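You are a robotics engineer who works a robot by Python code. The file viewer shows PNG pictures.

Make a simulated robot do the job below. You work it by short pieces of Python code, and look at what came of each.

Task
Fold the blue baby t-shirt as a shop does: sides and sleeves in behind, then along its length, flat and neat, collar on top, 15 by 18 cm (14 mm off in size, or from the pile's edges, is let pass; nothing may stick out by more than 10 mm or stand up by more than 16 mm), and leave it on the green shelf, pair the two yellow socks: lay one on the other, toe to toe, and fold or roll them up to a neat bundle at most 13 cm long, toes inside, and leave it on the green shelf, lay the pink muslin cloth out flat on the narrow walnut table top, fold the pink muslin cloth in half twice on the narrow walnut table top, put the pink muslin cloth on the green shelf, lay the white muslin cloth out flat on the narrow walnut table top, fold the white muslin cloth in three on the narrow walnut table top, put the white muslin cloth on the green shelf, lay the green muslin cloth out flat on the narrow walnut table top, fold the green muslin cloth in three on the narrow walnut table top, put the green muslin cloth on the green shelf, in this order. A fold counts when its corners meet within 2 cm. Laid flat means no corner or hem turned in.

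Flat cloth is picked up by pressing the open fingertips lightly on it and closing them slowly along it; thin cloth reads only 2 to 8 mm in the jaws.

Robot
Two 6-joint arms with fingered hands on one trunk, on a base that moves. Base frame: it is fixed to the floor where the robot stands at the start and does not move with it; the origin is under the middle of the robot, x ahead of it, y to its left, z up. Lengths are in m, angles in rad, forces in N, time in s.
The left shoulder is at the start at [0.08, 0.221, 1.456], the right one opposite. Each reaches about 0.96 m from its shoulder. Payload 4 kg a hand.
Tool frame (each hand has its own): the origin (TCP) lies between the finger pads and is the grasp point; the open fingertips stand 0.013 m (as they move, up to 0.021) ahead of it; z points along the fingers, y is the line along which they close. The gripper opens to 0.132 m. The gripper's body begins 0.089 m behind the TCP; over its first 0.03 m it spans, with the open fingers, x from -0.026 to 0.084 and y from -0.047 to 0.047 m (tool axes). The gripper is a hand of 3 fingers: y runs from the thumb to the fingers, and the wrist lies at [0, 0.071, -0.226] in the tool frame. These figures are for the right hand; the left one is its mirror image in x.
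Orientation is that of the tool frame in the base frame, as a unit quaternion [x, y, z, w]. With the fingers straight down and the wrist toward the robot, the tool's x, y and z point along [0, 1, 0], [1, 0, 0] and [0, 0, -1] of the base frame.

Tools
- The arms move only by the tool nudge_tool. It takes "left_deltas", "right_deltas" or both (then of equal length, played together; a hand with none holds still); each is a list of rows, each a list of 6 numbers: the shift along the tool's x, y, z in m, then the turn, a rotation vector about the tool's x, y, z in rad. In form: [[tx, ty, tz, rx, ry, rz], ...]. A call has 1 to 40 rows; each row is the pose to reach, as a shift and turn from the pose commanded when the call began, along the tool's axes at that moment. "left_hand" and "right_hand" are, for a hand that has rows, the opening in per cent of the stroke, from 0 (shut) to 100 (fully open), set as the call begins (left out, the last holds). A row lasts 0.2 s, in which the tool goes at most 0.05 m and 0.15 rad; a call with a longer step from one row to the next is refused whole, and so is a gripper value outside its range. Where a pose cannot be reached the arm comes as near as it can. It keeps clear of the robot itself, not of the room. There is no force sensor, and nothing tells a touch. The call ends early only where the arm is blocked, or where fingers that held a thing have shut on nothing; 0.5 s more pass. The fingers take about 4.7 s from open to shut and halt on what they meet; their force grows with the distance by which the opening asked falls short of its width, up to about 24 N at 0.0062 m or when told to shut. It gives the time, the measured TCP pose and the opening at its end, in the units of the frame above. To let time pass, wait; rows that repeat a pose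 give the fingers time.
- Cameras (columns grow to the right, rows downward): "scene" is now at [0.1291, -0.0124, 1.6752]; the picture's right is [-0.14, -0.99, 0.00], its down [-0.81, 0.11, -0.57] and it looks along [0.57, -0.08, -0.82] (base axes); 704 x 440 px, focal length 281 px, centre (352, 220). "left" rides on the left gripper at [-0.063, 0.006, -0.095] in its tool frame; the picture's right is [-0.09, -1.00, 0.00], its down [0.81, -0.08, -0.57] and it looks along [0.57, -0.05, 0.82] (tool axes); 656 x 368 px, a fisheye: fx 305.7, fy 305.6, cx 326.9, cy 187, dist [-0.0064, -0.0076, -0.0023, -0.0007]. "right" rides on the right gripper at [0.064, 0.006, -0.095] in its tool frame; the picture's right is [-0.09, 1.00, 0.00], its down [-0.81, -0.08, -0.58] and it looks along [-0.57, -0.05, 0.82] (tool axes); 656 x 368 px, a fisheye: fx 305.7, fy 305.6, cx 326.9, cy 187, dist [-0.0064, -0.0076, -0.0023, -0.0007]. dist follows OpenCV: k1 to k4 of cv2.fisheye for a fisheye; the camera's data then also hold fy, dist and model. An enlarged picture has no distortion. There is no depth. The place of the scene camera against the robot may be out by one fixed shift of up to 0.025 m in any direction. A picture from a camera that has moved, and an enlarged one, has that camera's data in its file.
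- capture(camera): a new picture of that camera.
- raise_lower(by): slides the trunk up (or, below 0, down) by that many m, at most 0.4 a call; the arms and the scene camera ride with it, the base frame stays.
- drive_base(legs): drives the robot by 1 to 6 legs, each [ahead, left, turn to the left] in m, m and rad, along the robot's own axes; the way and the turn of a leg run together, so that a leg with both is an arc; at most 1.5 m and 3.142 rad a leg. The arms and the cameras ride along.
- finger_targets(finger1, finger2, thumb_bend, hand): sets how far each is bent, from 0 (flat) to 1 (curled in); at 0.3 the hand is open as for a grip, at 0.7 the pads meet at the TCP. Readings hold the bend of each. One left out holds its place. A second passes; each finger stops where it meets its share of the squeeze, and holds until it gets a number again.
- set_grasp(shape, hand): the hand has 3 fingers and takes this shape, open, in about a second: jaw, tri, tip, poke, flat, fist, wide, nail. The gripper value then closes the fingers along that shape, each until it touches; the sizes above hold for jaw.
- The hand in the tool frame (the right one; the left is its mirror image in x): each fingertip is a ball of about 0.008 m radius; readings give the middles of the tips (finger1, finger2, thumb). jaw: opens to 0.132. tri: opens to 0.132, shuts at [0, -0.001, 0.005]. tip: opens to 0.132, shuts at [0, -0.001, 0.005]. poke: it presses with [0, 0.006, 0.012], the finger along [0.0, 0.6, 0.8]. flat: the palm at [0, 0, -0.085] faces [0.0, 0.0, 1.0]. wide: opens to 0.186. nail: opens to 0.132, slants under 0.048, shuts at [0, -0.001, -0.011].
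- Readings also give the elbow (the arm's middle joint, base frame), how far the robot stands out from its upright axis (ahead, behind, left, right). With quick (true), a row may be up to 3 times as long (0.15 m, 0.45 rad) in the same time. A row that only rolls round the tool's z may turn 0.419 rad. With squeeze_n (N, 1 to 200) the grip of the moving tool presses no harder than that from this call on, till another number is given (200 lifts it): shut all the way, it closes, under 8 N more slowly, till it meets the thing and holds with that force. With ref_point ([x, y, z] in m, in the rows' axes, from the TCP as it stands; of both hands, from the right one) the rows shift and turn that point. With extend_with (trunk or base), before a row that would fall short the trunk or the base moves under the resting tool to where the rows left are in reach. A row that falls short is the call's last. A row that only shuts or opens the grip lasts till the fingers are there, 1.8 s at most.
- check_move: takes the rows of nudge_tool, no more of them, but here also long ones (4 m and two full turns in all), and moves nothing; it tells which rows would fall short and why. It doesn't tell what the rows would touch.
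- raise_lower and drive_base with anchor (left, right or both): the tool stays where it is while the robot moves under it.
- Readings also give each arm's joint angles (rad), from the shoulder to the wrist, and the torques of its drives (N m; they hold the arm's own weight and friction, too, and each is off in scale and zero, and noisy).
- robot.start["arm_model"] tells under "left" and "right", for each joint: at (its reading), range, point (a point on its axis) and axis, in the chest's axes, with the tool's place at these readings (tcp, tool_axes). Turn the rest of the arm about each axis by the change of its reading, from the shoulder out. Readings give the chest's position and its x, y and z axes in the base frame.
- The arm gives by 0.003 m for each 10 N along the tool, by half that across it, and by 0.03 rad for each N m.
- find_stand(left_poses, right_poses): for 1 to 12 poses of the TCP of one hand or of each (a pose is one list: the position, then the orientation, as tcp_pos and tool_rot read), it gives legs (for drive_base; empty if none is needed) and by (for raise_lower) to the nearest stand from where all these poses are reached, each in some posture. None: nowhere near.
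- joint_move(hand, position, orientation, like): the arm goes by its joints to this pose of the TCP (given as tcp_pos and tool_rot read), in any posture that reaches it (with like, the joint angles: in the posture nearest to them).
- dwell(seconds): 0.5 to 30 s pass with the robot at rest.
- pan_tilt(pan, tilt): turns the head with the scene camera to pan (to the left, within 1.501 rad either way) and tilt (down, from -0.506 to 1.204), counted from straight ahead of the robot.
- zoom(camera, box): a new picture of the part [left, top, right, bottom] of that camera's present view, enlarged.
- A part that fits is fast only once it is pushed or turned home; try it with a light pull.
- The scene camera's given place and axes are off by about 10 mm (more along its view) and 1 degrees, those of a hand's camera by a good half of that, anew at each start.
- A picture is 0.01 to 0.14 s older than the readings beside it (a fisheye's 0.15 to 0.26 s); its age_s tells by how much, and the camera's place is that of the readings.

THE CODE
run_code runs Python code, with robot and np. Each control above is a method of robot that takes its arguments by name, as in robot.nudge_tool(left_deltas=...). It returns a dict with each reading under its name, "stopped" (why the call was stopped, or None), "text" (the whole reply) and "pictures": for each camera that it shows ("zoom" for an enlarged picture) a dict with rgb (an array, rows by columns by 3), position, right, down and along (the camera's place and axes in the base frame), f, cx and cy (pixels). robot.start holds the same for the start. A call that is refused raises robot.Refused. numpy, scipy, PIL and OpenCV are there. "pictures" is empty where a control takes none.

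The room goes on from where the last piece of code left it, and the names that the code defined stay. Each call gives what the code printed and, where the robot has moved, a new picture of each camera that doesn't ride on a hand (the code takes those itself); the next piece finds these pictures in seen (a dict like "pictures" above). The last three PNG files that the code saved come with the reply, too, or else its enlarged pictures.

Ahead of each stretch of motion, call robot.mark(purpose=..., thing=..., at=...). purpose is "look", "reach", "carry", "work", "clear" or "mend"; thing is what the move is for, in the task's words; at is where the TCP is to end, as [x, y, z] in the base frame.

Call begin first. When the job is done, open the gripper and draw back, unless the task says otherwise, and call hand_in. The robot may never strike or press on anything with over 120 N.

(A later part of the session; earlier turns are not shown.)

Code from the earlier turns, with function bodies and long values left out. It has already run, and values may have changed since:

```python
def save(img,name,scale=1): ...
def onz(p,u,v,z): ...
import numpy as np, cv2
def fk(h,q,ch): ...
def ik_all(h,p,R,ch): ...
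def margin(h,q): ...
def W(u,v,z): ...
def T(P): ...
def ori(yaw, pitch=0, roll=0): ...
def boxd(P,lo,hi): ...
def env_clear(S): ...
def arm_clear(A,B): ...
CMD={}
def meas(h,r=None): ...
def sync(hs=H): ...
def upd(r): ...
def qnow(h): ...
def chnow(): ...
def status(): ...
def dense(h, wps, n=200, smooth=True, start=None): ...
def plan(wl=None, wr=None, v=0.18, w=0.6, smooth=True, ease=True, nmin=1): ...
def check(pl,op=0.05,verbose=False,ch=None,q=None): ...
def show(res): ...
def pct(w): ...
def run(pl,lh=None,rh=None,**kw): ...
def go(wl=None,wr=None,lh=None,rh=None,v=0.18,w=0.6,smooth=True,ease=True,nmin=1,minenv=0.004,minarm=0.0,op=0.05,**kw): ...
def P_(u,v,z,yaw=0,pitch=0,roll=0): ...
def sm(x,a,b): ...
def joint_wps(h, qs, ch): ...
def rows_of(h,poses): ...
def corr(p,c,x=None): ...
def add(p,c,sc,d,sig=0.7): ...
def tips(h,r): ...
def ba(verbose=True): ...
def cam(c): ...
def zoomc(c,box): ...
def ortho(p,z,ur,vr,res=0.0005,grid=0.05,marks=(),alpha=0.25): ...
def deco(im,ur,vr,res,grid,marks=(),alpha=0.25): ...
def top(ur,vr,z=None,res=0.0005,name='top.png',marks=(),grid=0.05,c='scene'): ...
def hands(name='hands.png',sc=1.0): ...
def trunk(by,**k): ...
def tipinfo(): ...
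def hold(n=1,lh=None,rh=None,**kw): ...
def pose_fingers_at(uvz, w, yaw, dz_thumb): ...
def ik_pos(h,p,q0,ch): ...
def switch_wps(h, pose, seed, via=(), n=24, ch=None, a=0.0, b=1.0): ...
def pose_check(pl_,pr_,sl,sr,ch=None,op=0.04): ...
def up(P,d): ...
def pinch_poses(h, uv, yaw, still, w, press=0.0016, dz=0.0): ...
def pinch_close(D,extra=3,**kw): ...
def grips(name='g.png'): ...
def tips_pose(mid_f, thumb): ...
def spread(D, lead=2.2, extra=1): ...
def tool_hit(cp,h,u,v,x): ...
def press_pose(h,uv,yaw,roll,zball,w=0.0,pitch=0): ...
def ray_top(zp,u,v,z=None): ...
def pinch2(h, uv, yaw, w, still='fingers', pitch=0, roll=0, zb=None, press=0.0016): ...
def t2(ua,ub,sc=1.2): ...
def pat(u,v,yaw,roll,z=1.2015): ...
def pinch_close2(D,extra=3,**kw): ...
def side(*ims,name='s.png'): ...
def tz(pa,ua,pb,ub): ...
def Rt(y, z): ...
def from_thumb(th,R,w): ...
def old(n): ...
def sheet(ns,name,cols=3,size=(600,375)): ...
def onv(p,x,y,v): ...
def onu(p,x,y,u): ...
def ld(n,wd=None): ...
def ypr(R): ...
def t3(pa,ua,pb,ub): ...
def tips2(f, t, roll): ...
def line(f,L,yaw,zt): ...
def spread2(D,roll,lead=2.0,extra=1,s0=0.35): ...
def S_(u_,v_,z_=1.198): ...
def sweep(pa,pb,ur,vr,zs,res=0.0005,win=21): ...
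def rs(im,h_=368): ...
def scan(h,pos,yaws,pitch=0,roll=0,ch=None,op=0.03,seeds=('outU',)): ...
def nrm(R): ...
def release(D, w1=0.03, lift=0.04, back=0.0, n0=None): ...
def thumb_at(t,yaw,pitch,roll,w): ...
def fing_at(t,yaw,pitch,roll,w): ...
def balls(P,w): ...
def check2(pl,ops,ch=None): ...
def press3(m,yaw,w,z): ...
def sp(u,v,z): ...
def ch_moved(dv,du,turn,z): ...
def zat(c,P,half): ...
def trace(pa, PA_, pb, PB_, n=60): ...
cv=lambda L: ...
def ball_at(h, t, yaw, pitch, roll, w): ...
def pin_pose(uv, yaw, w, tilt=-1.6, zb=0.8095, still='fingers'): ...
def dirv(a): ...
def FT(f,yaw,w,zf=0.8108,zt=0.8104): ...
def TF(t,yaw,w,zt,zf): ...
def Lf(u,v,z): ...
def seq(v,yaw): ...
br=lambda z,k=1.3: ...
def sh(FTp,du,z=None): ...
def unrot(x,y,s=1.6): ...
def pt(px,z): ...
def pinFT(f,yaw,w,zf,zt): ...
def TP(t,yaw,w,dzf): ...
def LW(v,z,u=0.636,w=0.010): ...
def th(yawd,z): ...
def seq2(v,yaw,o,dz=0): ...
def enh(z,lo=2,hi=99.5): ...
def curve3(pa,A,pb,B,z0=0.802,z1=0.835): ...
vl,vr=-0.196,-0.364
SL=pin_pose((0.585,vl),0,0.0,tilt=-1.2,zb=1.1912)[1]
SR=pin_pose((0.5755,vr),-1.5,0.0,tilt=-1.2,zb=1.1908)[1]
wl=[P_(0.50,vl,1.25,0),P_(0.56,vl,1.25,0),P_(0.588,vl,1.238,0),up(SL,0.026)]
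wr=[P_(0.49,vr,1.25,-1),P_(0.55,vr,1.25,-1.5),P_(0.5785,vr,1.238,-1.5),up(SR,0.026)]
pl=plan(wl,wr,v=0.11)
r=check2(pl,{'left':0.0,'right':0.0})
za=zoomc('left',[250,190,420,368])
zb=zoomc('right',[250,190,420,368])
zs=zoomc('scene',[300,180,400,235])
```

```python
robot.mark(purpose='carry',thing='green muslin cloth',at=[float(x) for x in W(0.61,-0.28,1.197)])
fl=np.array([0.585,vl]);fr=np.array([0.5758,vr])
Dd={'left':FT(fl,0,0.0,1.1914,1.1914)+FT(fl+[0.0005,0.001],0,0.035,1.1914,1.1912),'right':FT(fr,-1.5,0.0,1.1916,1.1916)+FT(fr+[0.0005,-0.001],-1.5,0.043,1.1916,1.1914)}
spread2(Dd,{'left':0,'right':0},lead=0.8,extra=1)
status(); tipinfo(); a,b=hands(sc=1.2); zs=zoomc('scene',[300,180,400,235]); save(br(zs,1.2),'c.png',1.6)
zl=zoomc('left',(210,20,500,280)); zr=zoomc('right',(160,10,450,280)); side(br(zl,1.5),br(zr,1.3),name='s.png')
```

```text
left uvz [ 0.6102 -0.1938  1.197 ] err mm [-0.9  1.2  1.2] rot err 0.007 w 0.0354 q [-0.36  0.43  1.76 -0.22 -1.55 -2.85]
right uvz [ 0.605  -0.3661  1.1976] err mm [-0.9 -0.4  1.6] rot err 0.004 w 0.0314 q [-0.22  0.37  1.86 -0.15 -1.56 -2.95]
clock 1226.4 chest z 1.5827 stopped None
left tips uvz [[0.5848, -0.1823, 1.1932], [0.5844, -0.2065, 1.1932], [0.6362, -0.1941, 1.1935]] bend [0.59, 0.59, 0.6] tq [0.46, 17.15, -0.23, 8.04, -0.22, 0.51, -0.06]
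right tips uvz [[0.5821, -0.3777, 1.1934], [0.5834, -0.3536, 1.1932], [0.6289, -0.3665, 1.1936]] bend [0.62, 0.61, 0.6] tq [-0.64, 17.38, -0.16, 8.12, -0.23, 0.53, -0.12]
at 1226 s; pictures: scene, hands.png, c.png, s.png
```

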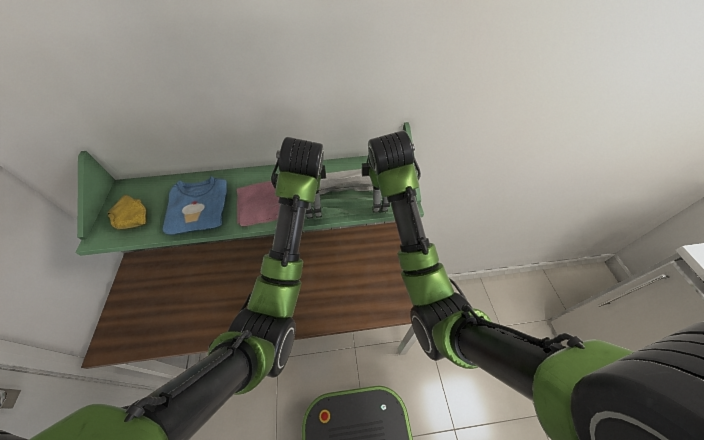

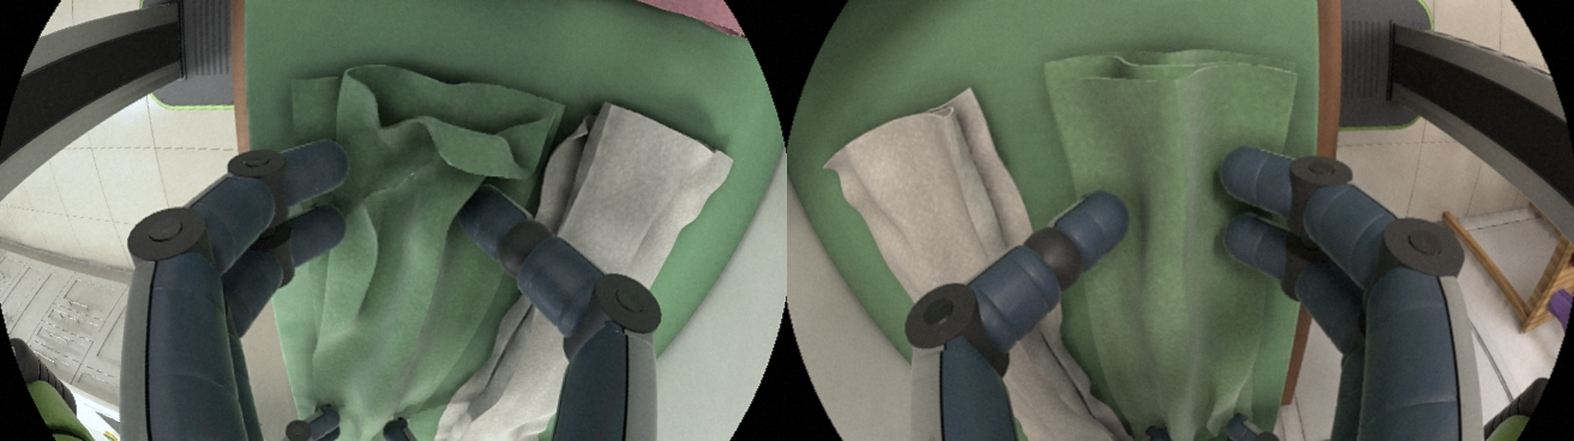

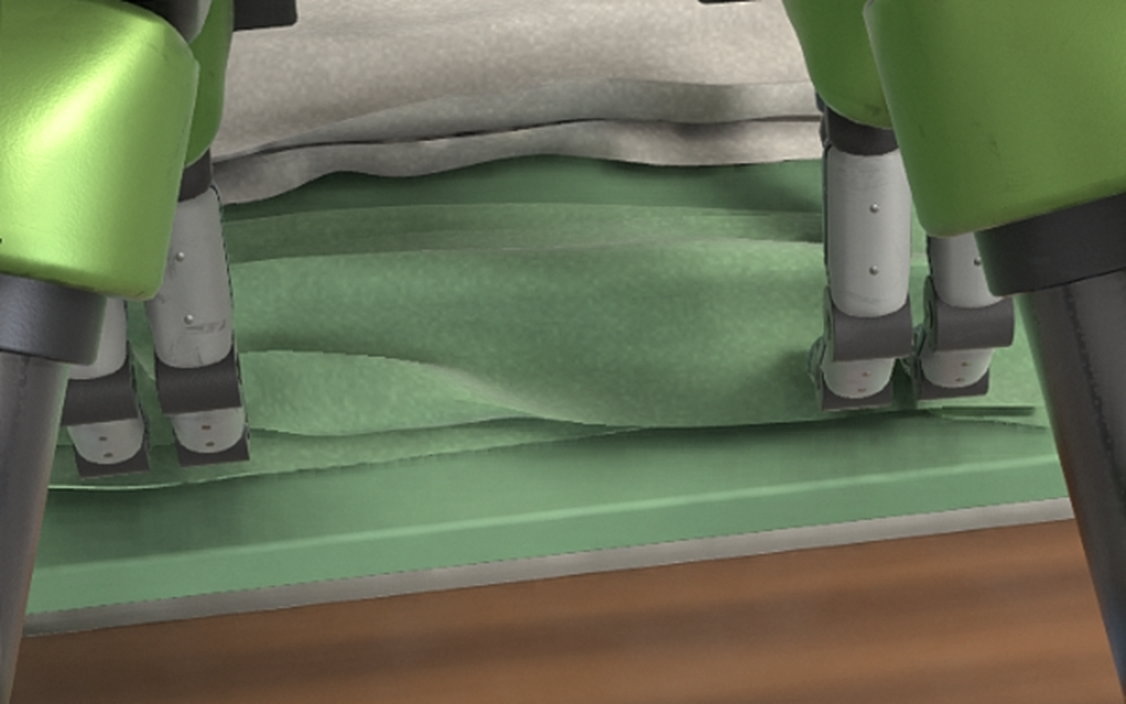

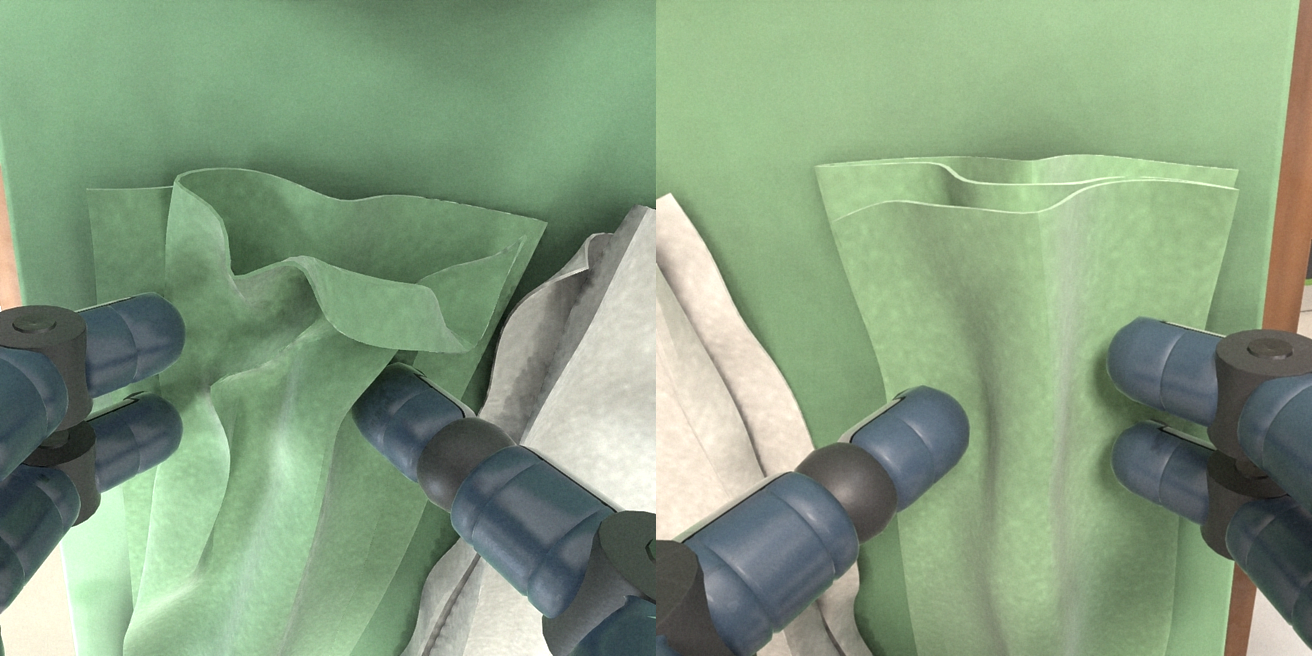

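```python
pR=CMD['right']
r=run({'right':[up(pR,0.0005),up(pR,0.0009),up(pR,0.0009),up(pR,0.0009)]},None,0.044); status(); tipinfo()
zl=zoomc('left',(210,20,500,280)); zr=zoomc('right',(160,10,450,280))
o1=ortho(dict(zl,rgb=br(zl,1.6)),1.187,(0.54,0.68),(-0.26,-0.12),res=0.00022,grid=0.02); o2=ortho(dict(zr,rgb=br(zr,1.3)),1.187,(0.54,0.68),(-0.44,-0.30),res=0.00022,grid=0.02)
side(o1,o2,name='s.png')
zl2=zoomc('left',(270,270,400,368)); zr2=zoomc('right',(260,270,400,368)); side(br(zl2,1.5),br(zr2,1.4),name='b.png')
```

```text
left uvz [ 0.6104 -0.1939  1.1972] err mm [-0.8  1.1  1.4] rot err 0.007 w 0.0354 q [-0.36  0.43  1.76 -0.22 -1.55 -2.85]
right uvz [ 0.6053 -0.3653  1.1989] err mm [-0.6  0.5  2. ] rot err 0.004 w 0.0445 q [-0.22  0.37  1.86 -0.15 -1.57 -2.95]
clock 1227.7 chest z 1.5826 stopped None
left tips uvz [[0.5849, -0.1824, 1.1934], [0.5845, -0.2066, 1.1934], [0.6363, -0.1942, 1.1937]] bend [0.59, 0.59, 0.6] tq [0.64, 16.46, -0.24, 8.07, -0.18, 0.5, -0.08]
right tips uvz [[0.5745, -0.3759, 1.1951], [0.5756, -0.3527, 1.1941], [0.6357, -0.3661, 1.1941]] bend [0.57, 0.57, 0.56] tq [-0.99, 17.95, 0.19, 8.09, -0.22, 0.37, -0.14]
at 1228 s; pictures: scene, s.png, b.png
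```

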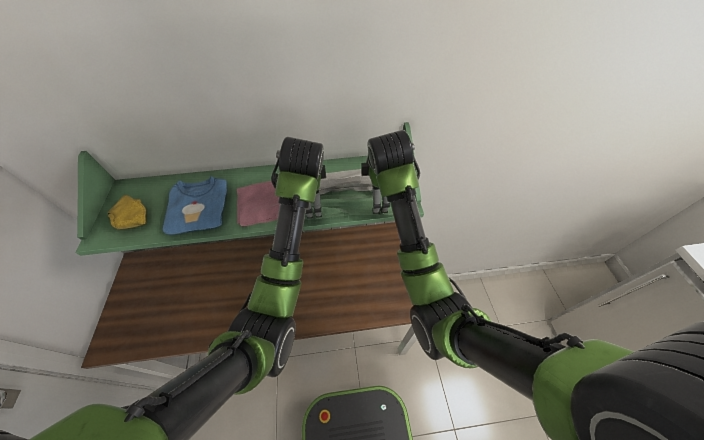

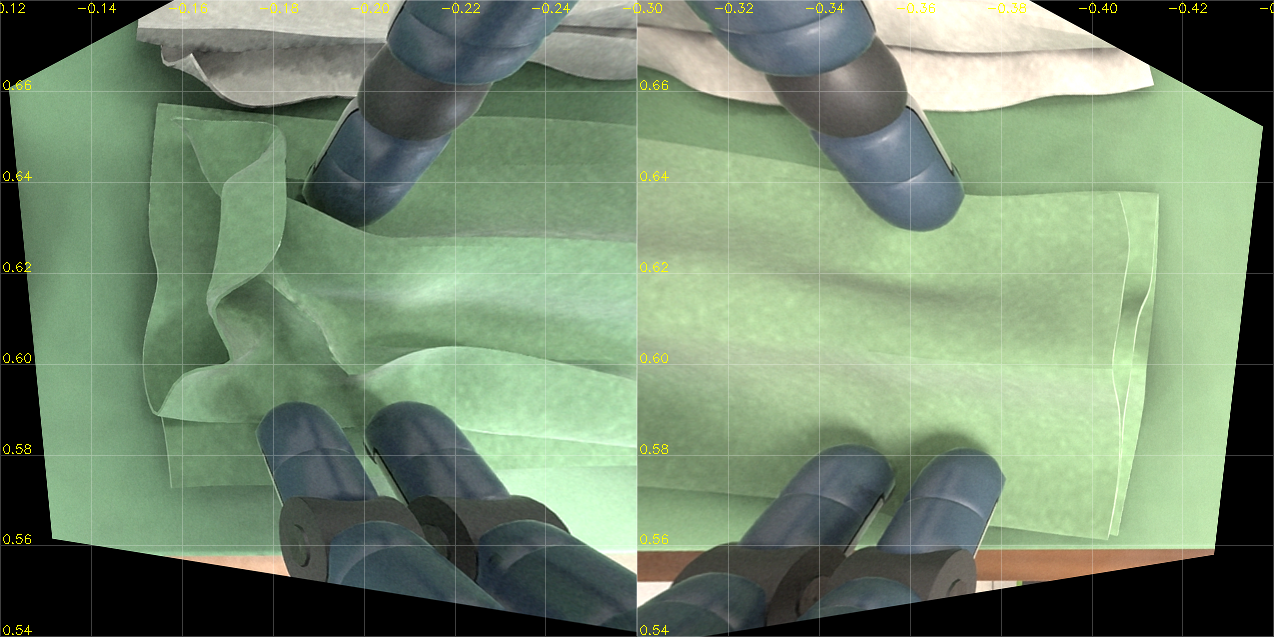

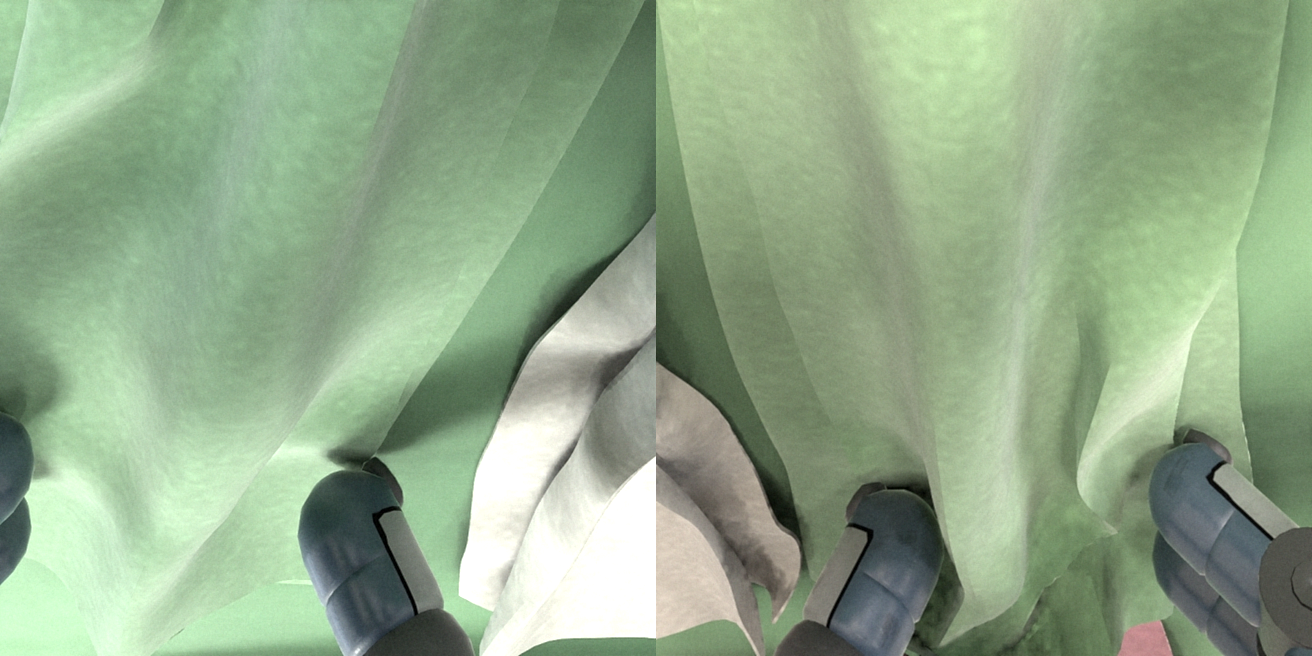

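```python
robot.mark(purpose='clear',thing='green muslin cloth',at=[float(x) for x in W(0.605,-0.28,1.24)])
pL=CMD['left'];pR=CMD['right']
wl=[(pL[0]+W(0.003,0,0.012)-W(0,0,0),pL[1]),(pL[0]+W(0.004,0,0.03)-W(0,0,0),pL[1]),P_(0.608,-0.188,1.240,0,0)]
wr=[up(pR,0.012),up(pR,0.03),P_(0.600,-0.366,1.240,-1.5,0)]
r=go(wl,wr,v=0.07,op=0.044,minenv=0.0); status()
a,b=hands(sc=1.2)
zl=zoomc('left',(230,20,470,220)); zr=zoomc('right',(190,10,430,210))
zl2=zoomc('left',(275,275,405,368)); zr2=zoomc('right',(260,270,400,368))
side(br(zl,1.6),br(zr2,1.4),name='a.png'); side(br(zr,1.3),br(zl2,1.5),name='b.png')
```

```text
left uvz [ 0.6071 -0.1871  1.2411] err mm [-0.9  0.9  1.1] rot err 0.008 w 0.0354 q [-0.35  0.47  1.84 -0.22 -1.64 -2.88]
right uvz [ 0.5991 -0.3658  1.2417] err mm [-0.9  0.2  1.7] rot err 0.002 w 0.0445 q [-0.22  0.41  1.94 -0.16 -1.67 -2.96]
clock 1229.5 chest z 1.5827 stopped None
at 1229 s; pictures: scene, hands.png, a.png, b.png
```

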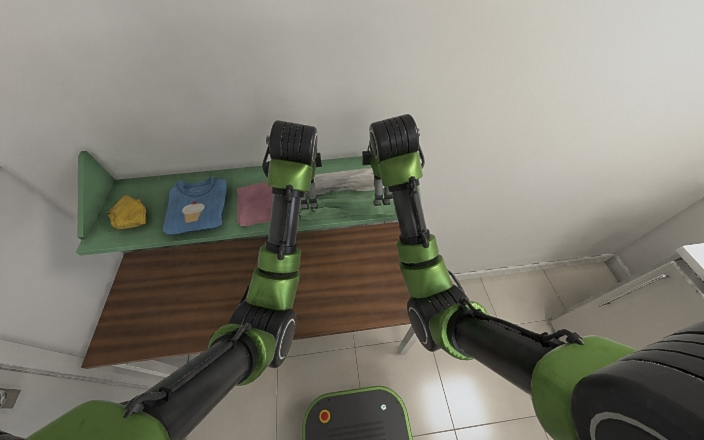

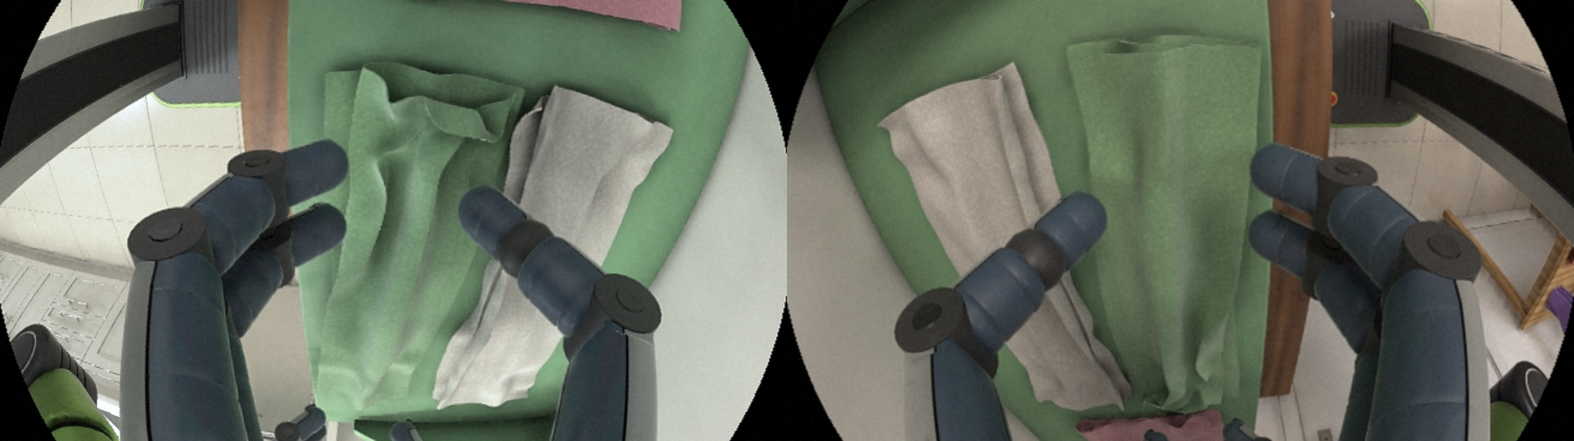

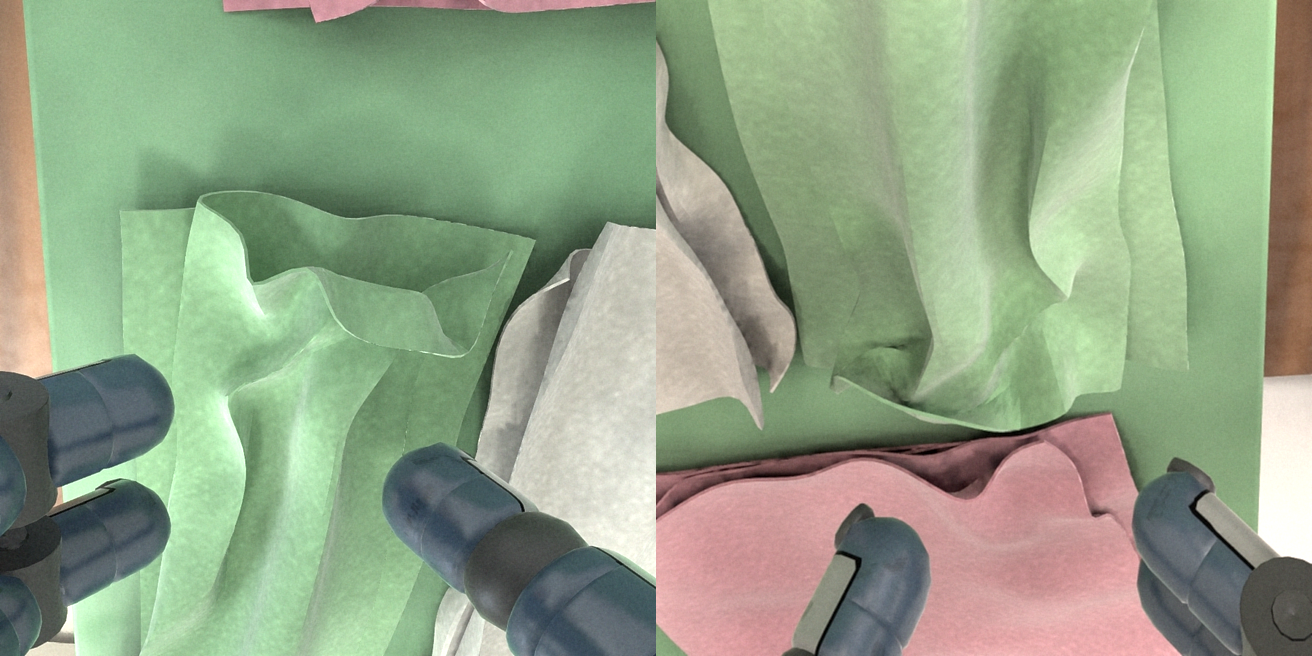

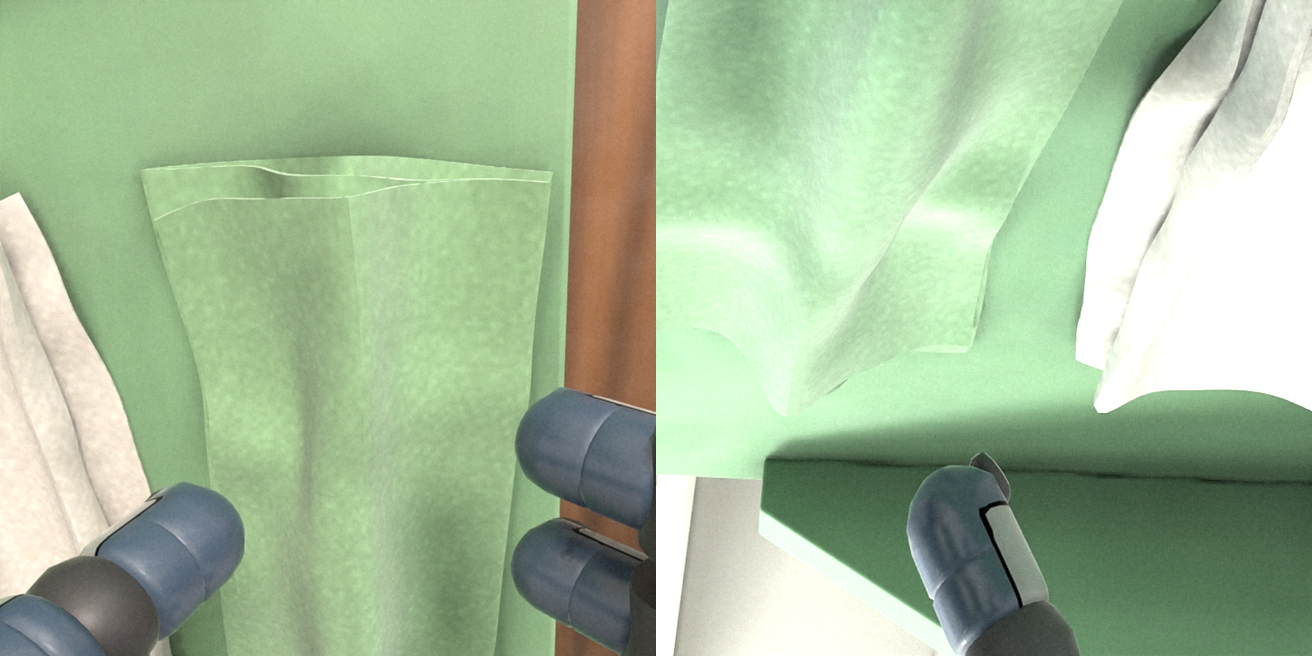

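```python
pts={'near':((121,211),(532,368)),'crest':((199,200),(465,390)),'kink':((257,286),(422,395)),'turn':((318,272),(369,430)),'tip':((465,355),(180,382)),'hinge':((535,240),(146,363)),'ridge':((226,398),(412,297))}
for k,(p,q) in pts.items(): print(k,*t3(zl,p,zr2,q))
for zz in (1.186,1.19,1.194): print(np.round(T(onz(zl,510,250,zz)),4))
print('R far',t3(zr,(155,220),zl2,(975-656,346)),'R hinge',T(onz(zr,142,169,1.186)),'R near',T(onz(zr,552,172,1.185)),'R crest',T(onz(zr,549,183,1.188)))
print('R ridge',t3(zr,(348,198),zl2,(787-656,413)))
z5=zoomc('left',(320,50,450,140)); z6=zoomc('right',(275,305,365,355)); side(br(z5,1.7),br(z6,1.4),name='a.png')
```

```text
near [ 0.5742 -0.1566  1.1906] 0.4
crest [ 0.5892 -0.1528  1.1925] 0.2
kink [ 0.6    -0.1658  1.1996] 1.5
turn [ 0.6113 -0.1608  1.2038] 1.1
tip [ 0.6467 -0.176   1.199 ] 0.9
hinge [ 0.6598 -0.1554  1.1835] 0.8
ridge [ 0.5977 -0.1928  1.194 ] 0.6
[ 0.6534 -0.1573  1.186 ]
[ 0.652  -0.1565  1.19  ]
[ 0.6505 -0.1556  1.194 ]
R far (array([ 0.6375, -0.4064,  1.1866]), 0.1) R hinge [ 0.6375 -0.4151  1.186 ] R near [ 0.5615 -0.4058  1.185 ] R crest [ 0.5626 -0.4044  1.188 ]
R ridge (array([ 0.5987, -0.408 ,  1.2019]), 0.4)
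at 1229 s; pictures: a.png
```

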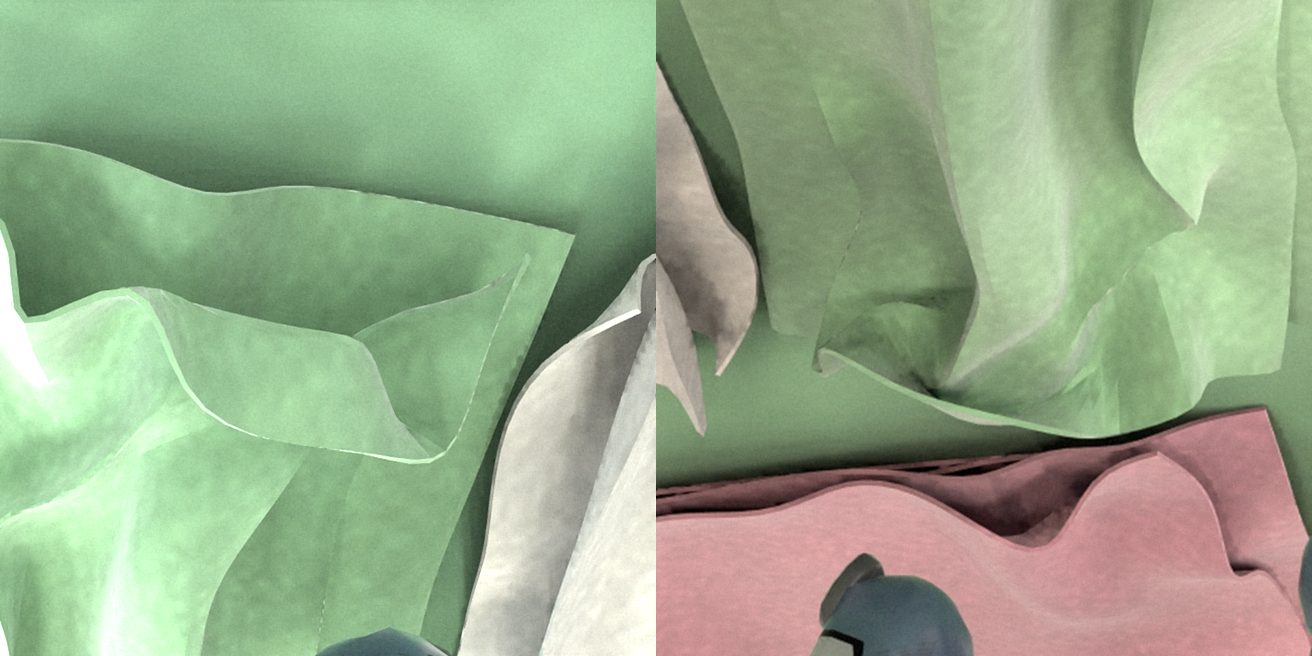

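```python
for px in [(322,610),(332,520),(358,462),(215,590),(262,505)]: print(px,np.round(T(onz(z5,*px,1.187)),4),np.round(T(onz(z5,*px,1.195)),4))
f0=np.array([0.5960,-0.184,1.1908]); t0=np.array([0.6365,-0.1875,1.1918]); f1=np.array([0.5785,-0.1825,1.1908]); t1=np.array([0.6490,-0.1860,1.1918])
G0,w0=tips2(f0,t0,0); G1,w1=tips2(f1,t1,0); print(w0,w1)
robot.mark(purpose='work',thing='green muslin cloth',at=[float(x) for x in G1[0]])
pl=plan([up(G0,0.020)],None,v=0.05,nmin=4); res=check2(pl,{'left':0.035,'right':0.044})
if res[0]<0.002 and res[1]>0.002:
    r=run(pl,w0,None); status(); tipinfo()
    zl=zoomc('left',(220,20,490,270))
    o1=ortho(dict(zl,rgb=br(zl,1.6)),1.187,(0.55,0.69),(-0.26,-0.12),res=0.00022,grid=0.02,marks=[x[:2] for x in balls(G0,w0)])
    side(br(zl,1.6),o1,name='s.png')
```

```text
(322, 610) [ 0.6409 -0.201   1.187 ] [ 0.6386 -0.1969  1.195 ]
(332, 520) [ 0.6394 -0.189   1.187 ] [ 0.6372 -0.1856  1.195 ]
(358, 462) [ 0.6408 -0.1815  1.187 ] [ 0.6385 -0.1785  1.195 ]
(215, 590) [ 0.6272 -0.1995  1.187 ] [ 0.6256 -0.1956  1.195 ]
(262, 505) [ 0.6308 -0.1879  1.187 ] [ 0.629  -0.1846  1.195 ]
0.023663251222694907 0.053593909085699484
ik 0.0 mar 0.04 (0.034, 'fing', 'shelf', 'left', 4) (0.07, 'wrist', 'wrist', 0) 5 {'left': [-0.33, 0.45, 1.78, -0.15, -1.55, -2.96]}
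left uvz [ 0.615  -0.1847  1.2174] err mm [-0.8  1.   1.6] rot err 0.01 w 0.023 q [-0.33  0.44  1.8  -0.16 -1.56 -2.95]
right uvz [ 0.5991 -0.366   1.2417] err mm [-0.9  0.   1.7] rot err 0.002 w 0.0445 q [-0.22  0.41  1.94 -0.16 -1.67 -2.96]
clock 1230.9 chest z 1.5827 stopped None
left tips uvz [[0.5966, -0.172, 1.2126], [0.5937, -0.1952, 1.2122], [0.6361, -0.186, 1.2133]] bend [0.63, 0.63, 0.63] tq [1.24, 16.24, -0.17, 7.96, -0.05, 0.62, -0.12]
right tips uvz [[0.5684, -0.3766, 1.2374], [0.5695, -0.3534, 1.2364], [0.6296, -0.3668, 1.2374]] bend [0.57, 0.57, 0.56] tq [-0.49, 17.84, -0.53, 7.41, -0.15, 0.42, -0.12]
at 1231 s; pictures: scene, s.png
```

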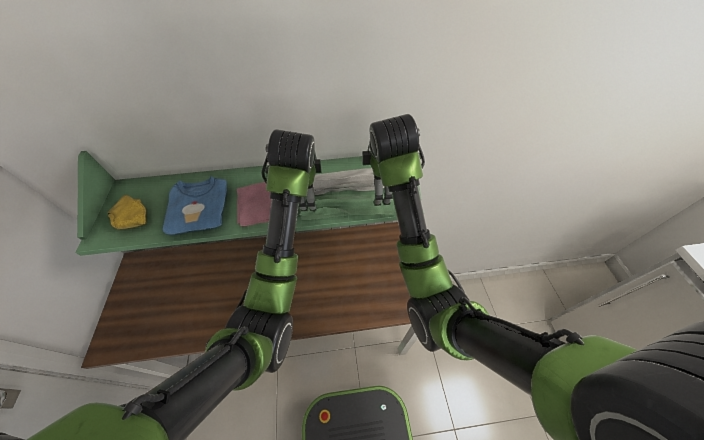

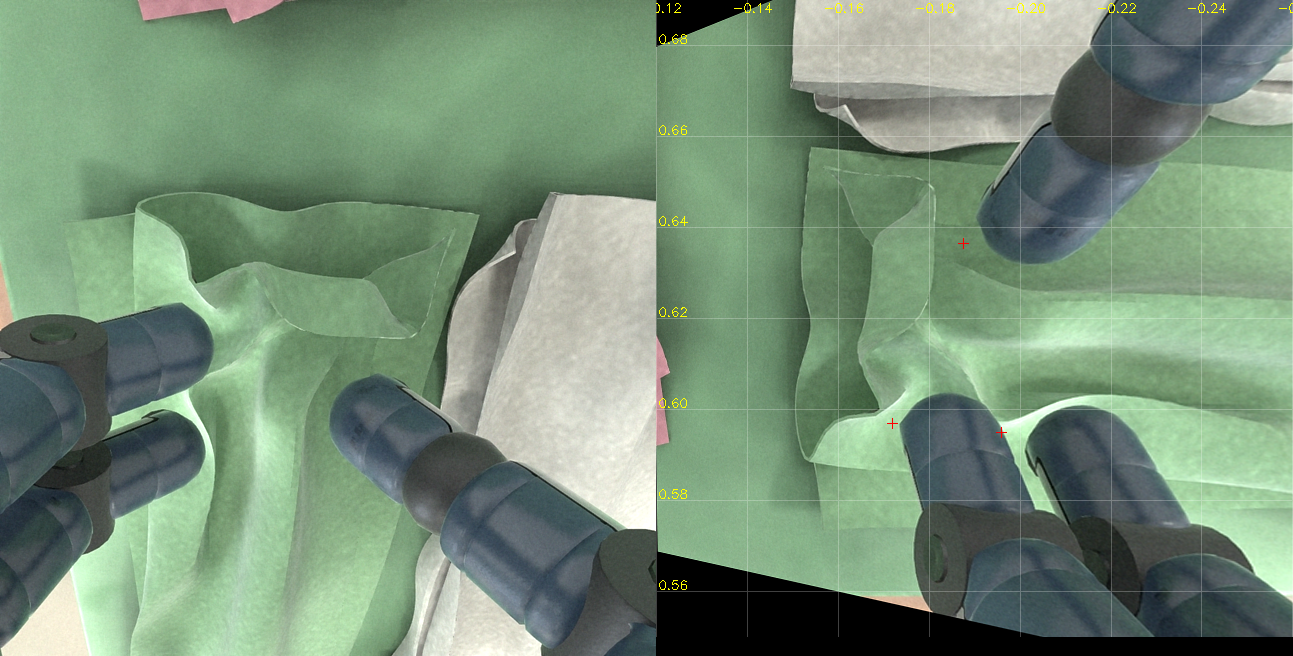

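```python
f0=np.array([0.5945,-0.1855,1.1906]); t0=np.array([0.6343,-0.1890,1.1914]); f1=np.array([0.5780,-0.1840,1.1906]); t1=np.array([0.6480,-0.1875,1.1914])
G0,w0=tips2(f0,t0,0)
pl=plan([G0],None,v=0.035,nmin=4); r=run(pl); tipinfo()
zl0=zoomc('left',(220,20,490,270))
r=spread2({'left':(f0,t0,f1,t1)},{'left':0},lead=0.6,extra=2); status(); tipinfo()
zl=zoomc('left',(200,20,520,280))
o1=ortho(dict(zl,rgb=br(zl,1.6)),1.187,(0.55,0.69),(-0.26,-0.12),res=0.00022,grid=0.02)
side(br(zl,1.6),o1,name='s.png'); save(br(zl0,1.6),'a.png')
```

```text
left tips uvz [[0.5949, -0.1733, 1.1922], [0.5919, -0.1966, 1.1918], [0.6344, -0.1876, 1.1927]] bend [0.63, 0.63, 0.63] tq [0.4, 16.61, -0.24, 7.82, -0.2, 0.62, -0.06]
right tips uvz [[0.5683, -0.3766, 1.2375], [0.5694, -0.3534, 1.2365], [0.6295, -0.3668, 1.2375]] bend [0.57, 0.57, 0.56] tq [-1.06, 17.34, 0.02, 7.14, -0.15, 0.47, -0.07]
left uvz [ 0.6116 -0.185   1.1969] err mm [-0.9  0.7  1.4] rot err 0.008 w 0.0525 q [-0.33  0.41  1.78 -0.18 -1.52 -2.91]
right uvz [ 0.599  -0.366   1.2417] err mm [-1.   0.   1.7] rot err 0.002 w 0.0445 q [-0.22  0.41  1.94 -0.16 -1.67 -2.96]
clock 1234.2 chest z 1.5827 stopped None
left tips uvz [[0.5782, -0.1711, 1.1923], [0.5772, -0.195, 1.1923], [0.6461, -0.1865, 1.1923]] bend [0.54, 0.54, 0.54] tq [0.58, 16.33, -0.14, 8.14, -0.2, 0.49, -0.06]
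right tips uvz [[0.5683, -0.3766, 1.2374], [0.5694, -0.3534, 1.2364], [0.6295, -0.3668, 1.2374]] bend [0.57, 0.57, 0.56] tq [-1.19, 18.06, -0.79, 7.36, -0.25, 0.43, -0.1]
at 1234 s; pictures: scene, s.png, a.png
```

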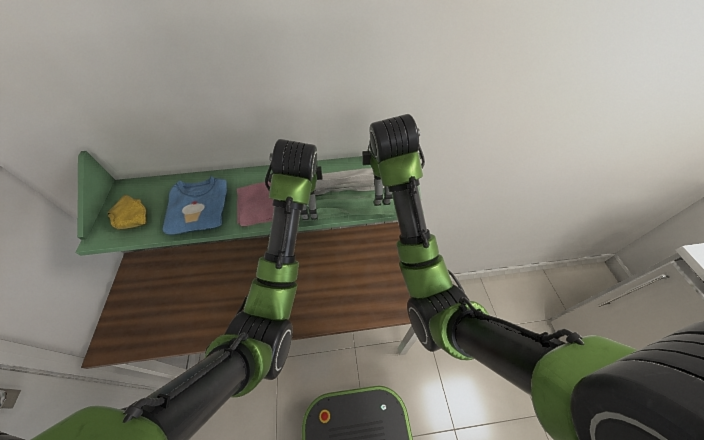

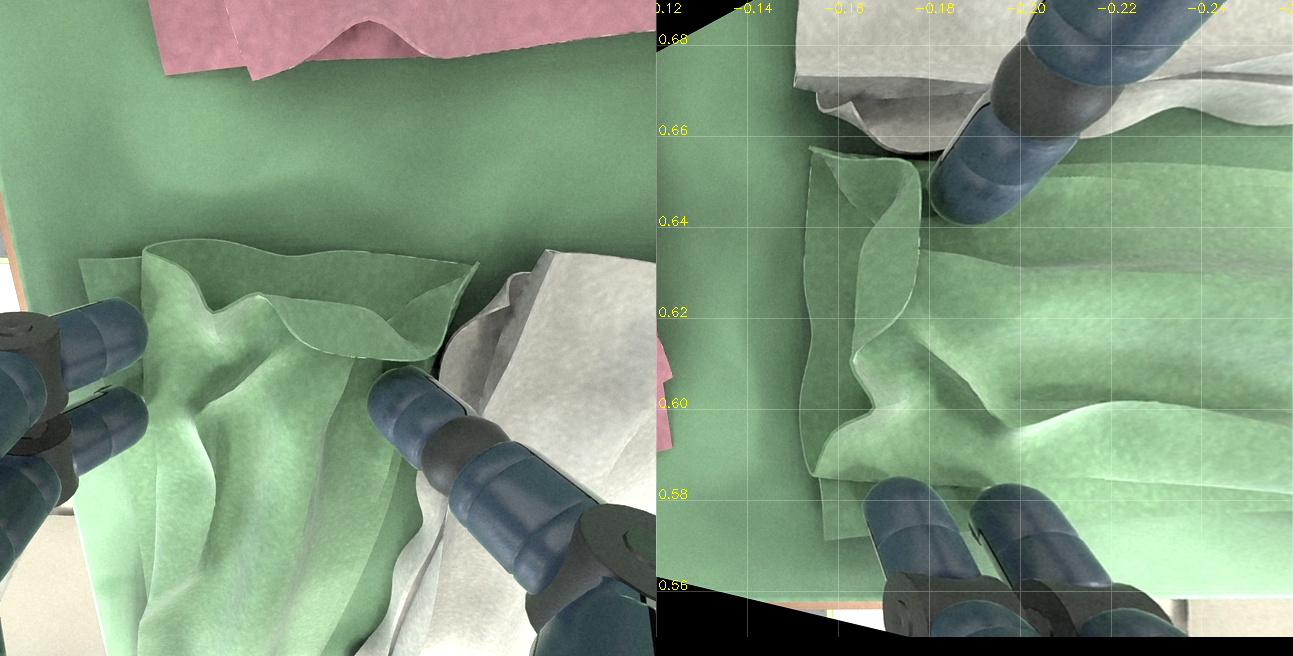

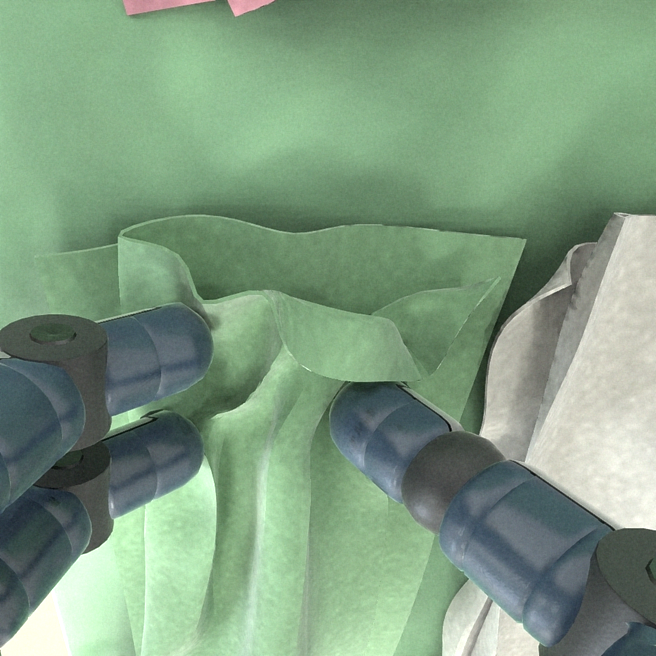

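```python
wv=0.0525
TP=lambda u,v,z,y=-2: thumb_at((u,v,z),y,-6,0,wv)
pL=CMD['left']
robot.mark(purpose='work',thing='green muslin cloth',at=[float(x) for x in TP(0.634,-0.164,1.191)[0]])
rows=[up(pL,0.004),TP(0.643,-0.188,1.200),TP(0.638,-0.189,1.199),TP(0.636,-0.187,1.1955),TP(0.6355,-0.182,1.1945),TP(0.635,-0.177,1.1942),TP(0.6345,-0.172,1.1940),TP(0.634,-0.168,1.1936),TP(0.634,-0.1655,1.192),TP(0.634,-0.165,1.1900),TP(0.634,-0.165,1.1896)]
res=check2({'left':rows},{'left':wv,'right':0.044})
if res[0]<0.002 and res[1]>0.002:
    r=run({'left':rows}); robot.dwell(seconds=2.0); status(); tipinfo()
    zl=zoomc('left',(200,20,520,280))
    o1=ortho(dict(zl,rgb=br(zl,1.6)),1.187,(0.55,0.69),(-0.26,-0.12),res=0.00022,grid=0.02)
    zr2=zoomc('right',(260,270,400,368))
    side(br(zl,1.6),o1,name='s.png'); save(br(zr2,1.4),'b.png')
```

```text
ik 0.0 mar 0.06 (0.015, 'thumb', 'shelf', 'left', 9) (0.077, 'wrist', 'wrist', 2) 11 {'left': [-0.29, 0.44, 1.76, -0.13, -1.62, -2.94]}
left uvz [ 0.5988 -0.1631  1.1998] err mm [-0.6  0.7  2.5] rot err 0.008 w 0.0522 q [-0.29  0.43  1.78 -0.14 -1.63 -2.94]
right uvz [ 0.5989 -0.366   1.2418] err mm [-1.1  0.   1.8] rot err 0.002 w 0.0445 q [-0.22  0.41  1.94 -0.16 -1.67 -2.96]
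clock 1236.7 chest z 1.5827 stopped None
left tips uvz [[0.5649, -0.1498, 1.1985], [0.5643, -0.1736, 1.1984], [0.6328, -0.1639, 1.192]] bend [0.54, 0.54, 0.54] tq [0.58, 14.77, -0.28, 6.73, -0.28, 0.32, -0.07]
right tips uvz [[0.5682, -0.3767, 1.2375], [0.5693, -0.3534, 1.2365], [0.6294, -0.3668, 1.2375]] bend [0.57, 0.57, 0.56] tq [-1.03, 17.81, -0.28, 7.38, -0.2, 0.52, -0.1]
at 1239 s; pictures: scene, s.png, b.png
```

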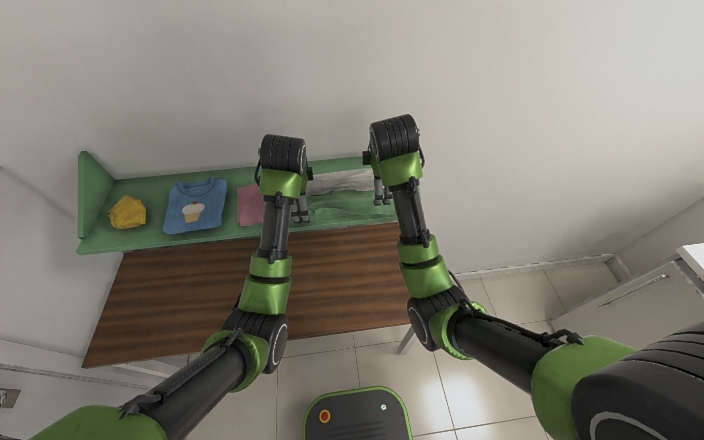

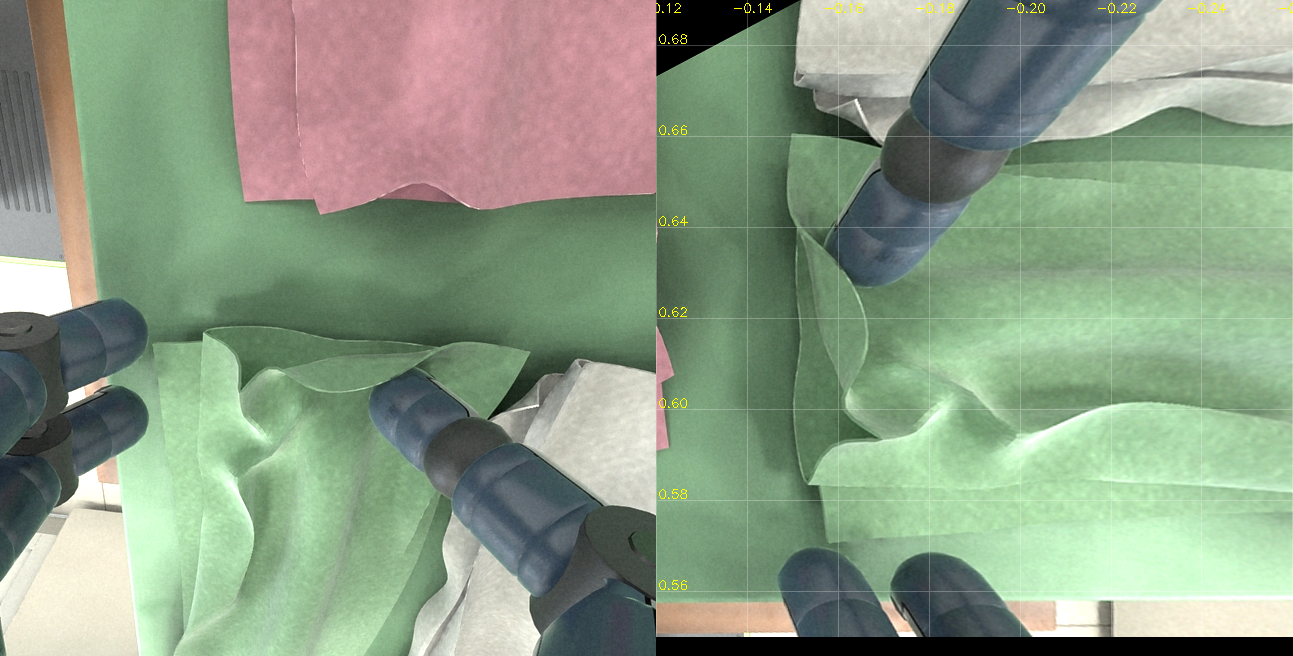

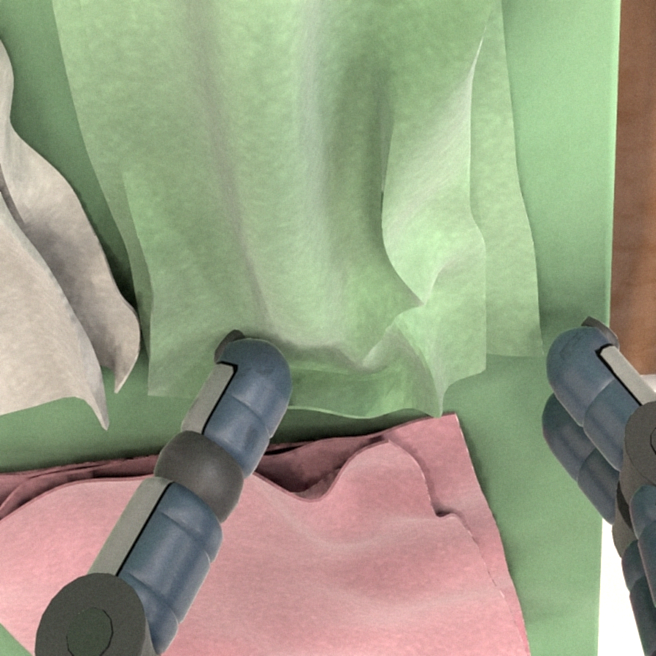

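```python
robot.mark(purpose='clear',thing='green muslin cloth',at=[float(x) for x in W(0.60,-0.18,1.242)])
pL=CMD['left']
r=go([up(pL,0.012),P_(0.600,-0.172,1.228,-1,-3),P_(0.600,-0.182,1.242,0,0)],None,v=0.07,op=0.052,minenv=0.0); status()
a,b=hands(sc=1.2)
zl=zoomc('left',(250,30,480,220)); zr2=zoomc('right',(260,270,400,368))
side(br(zl,1.6),br(zr2,1.4),name='a.png')
```

```text
left uvz [ 0.5997 -0.1809  1.2436] err mm [-0.3  1.1  1.6] rot err 0.004 w 0.053 q [-0.34  0.45  1.88 -0.22 -1.66 -2.89]
right uvz [ 0.599  -0.3659  1.2418] err mm [-1.   0.1  1.8] rot err 0.002 w 0.0445 q [-0.22  0.41  1.94 -0.16 -1.67 -2.96]
clock 1240.4 chest z 1.5826 stopped None
at 1240 s; pictures: scene, hands.png, a.png
```

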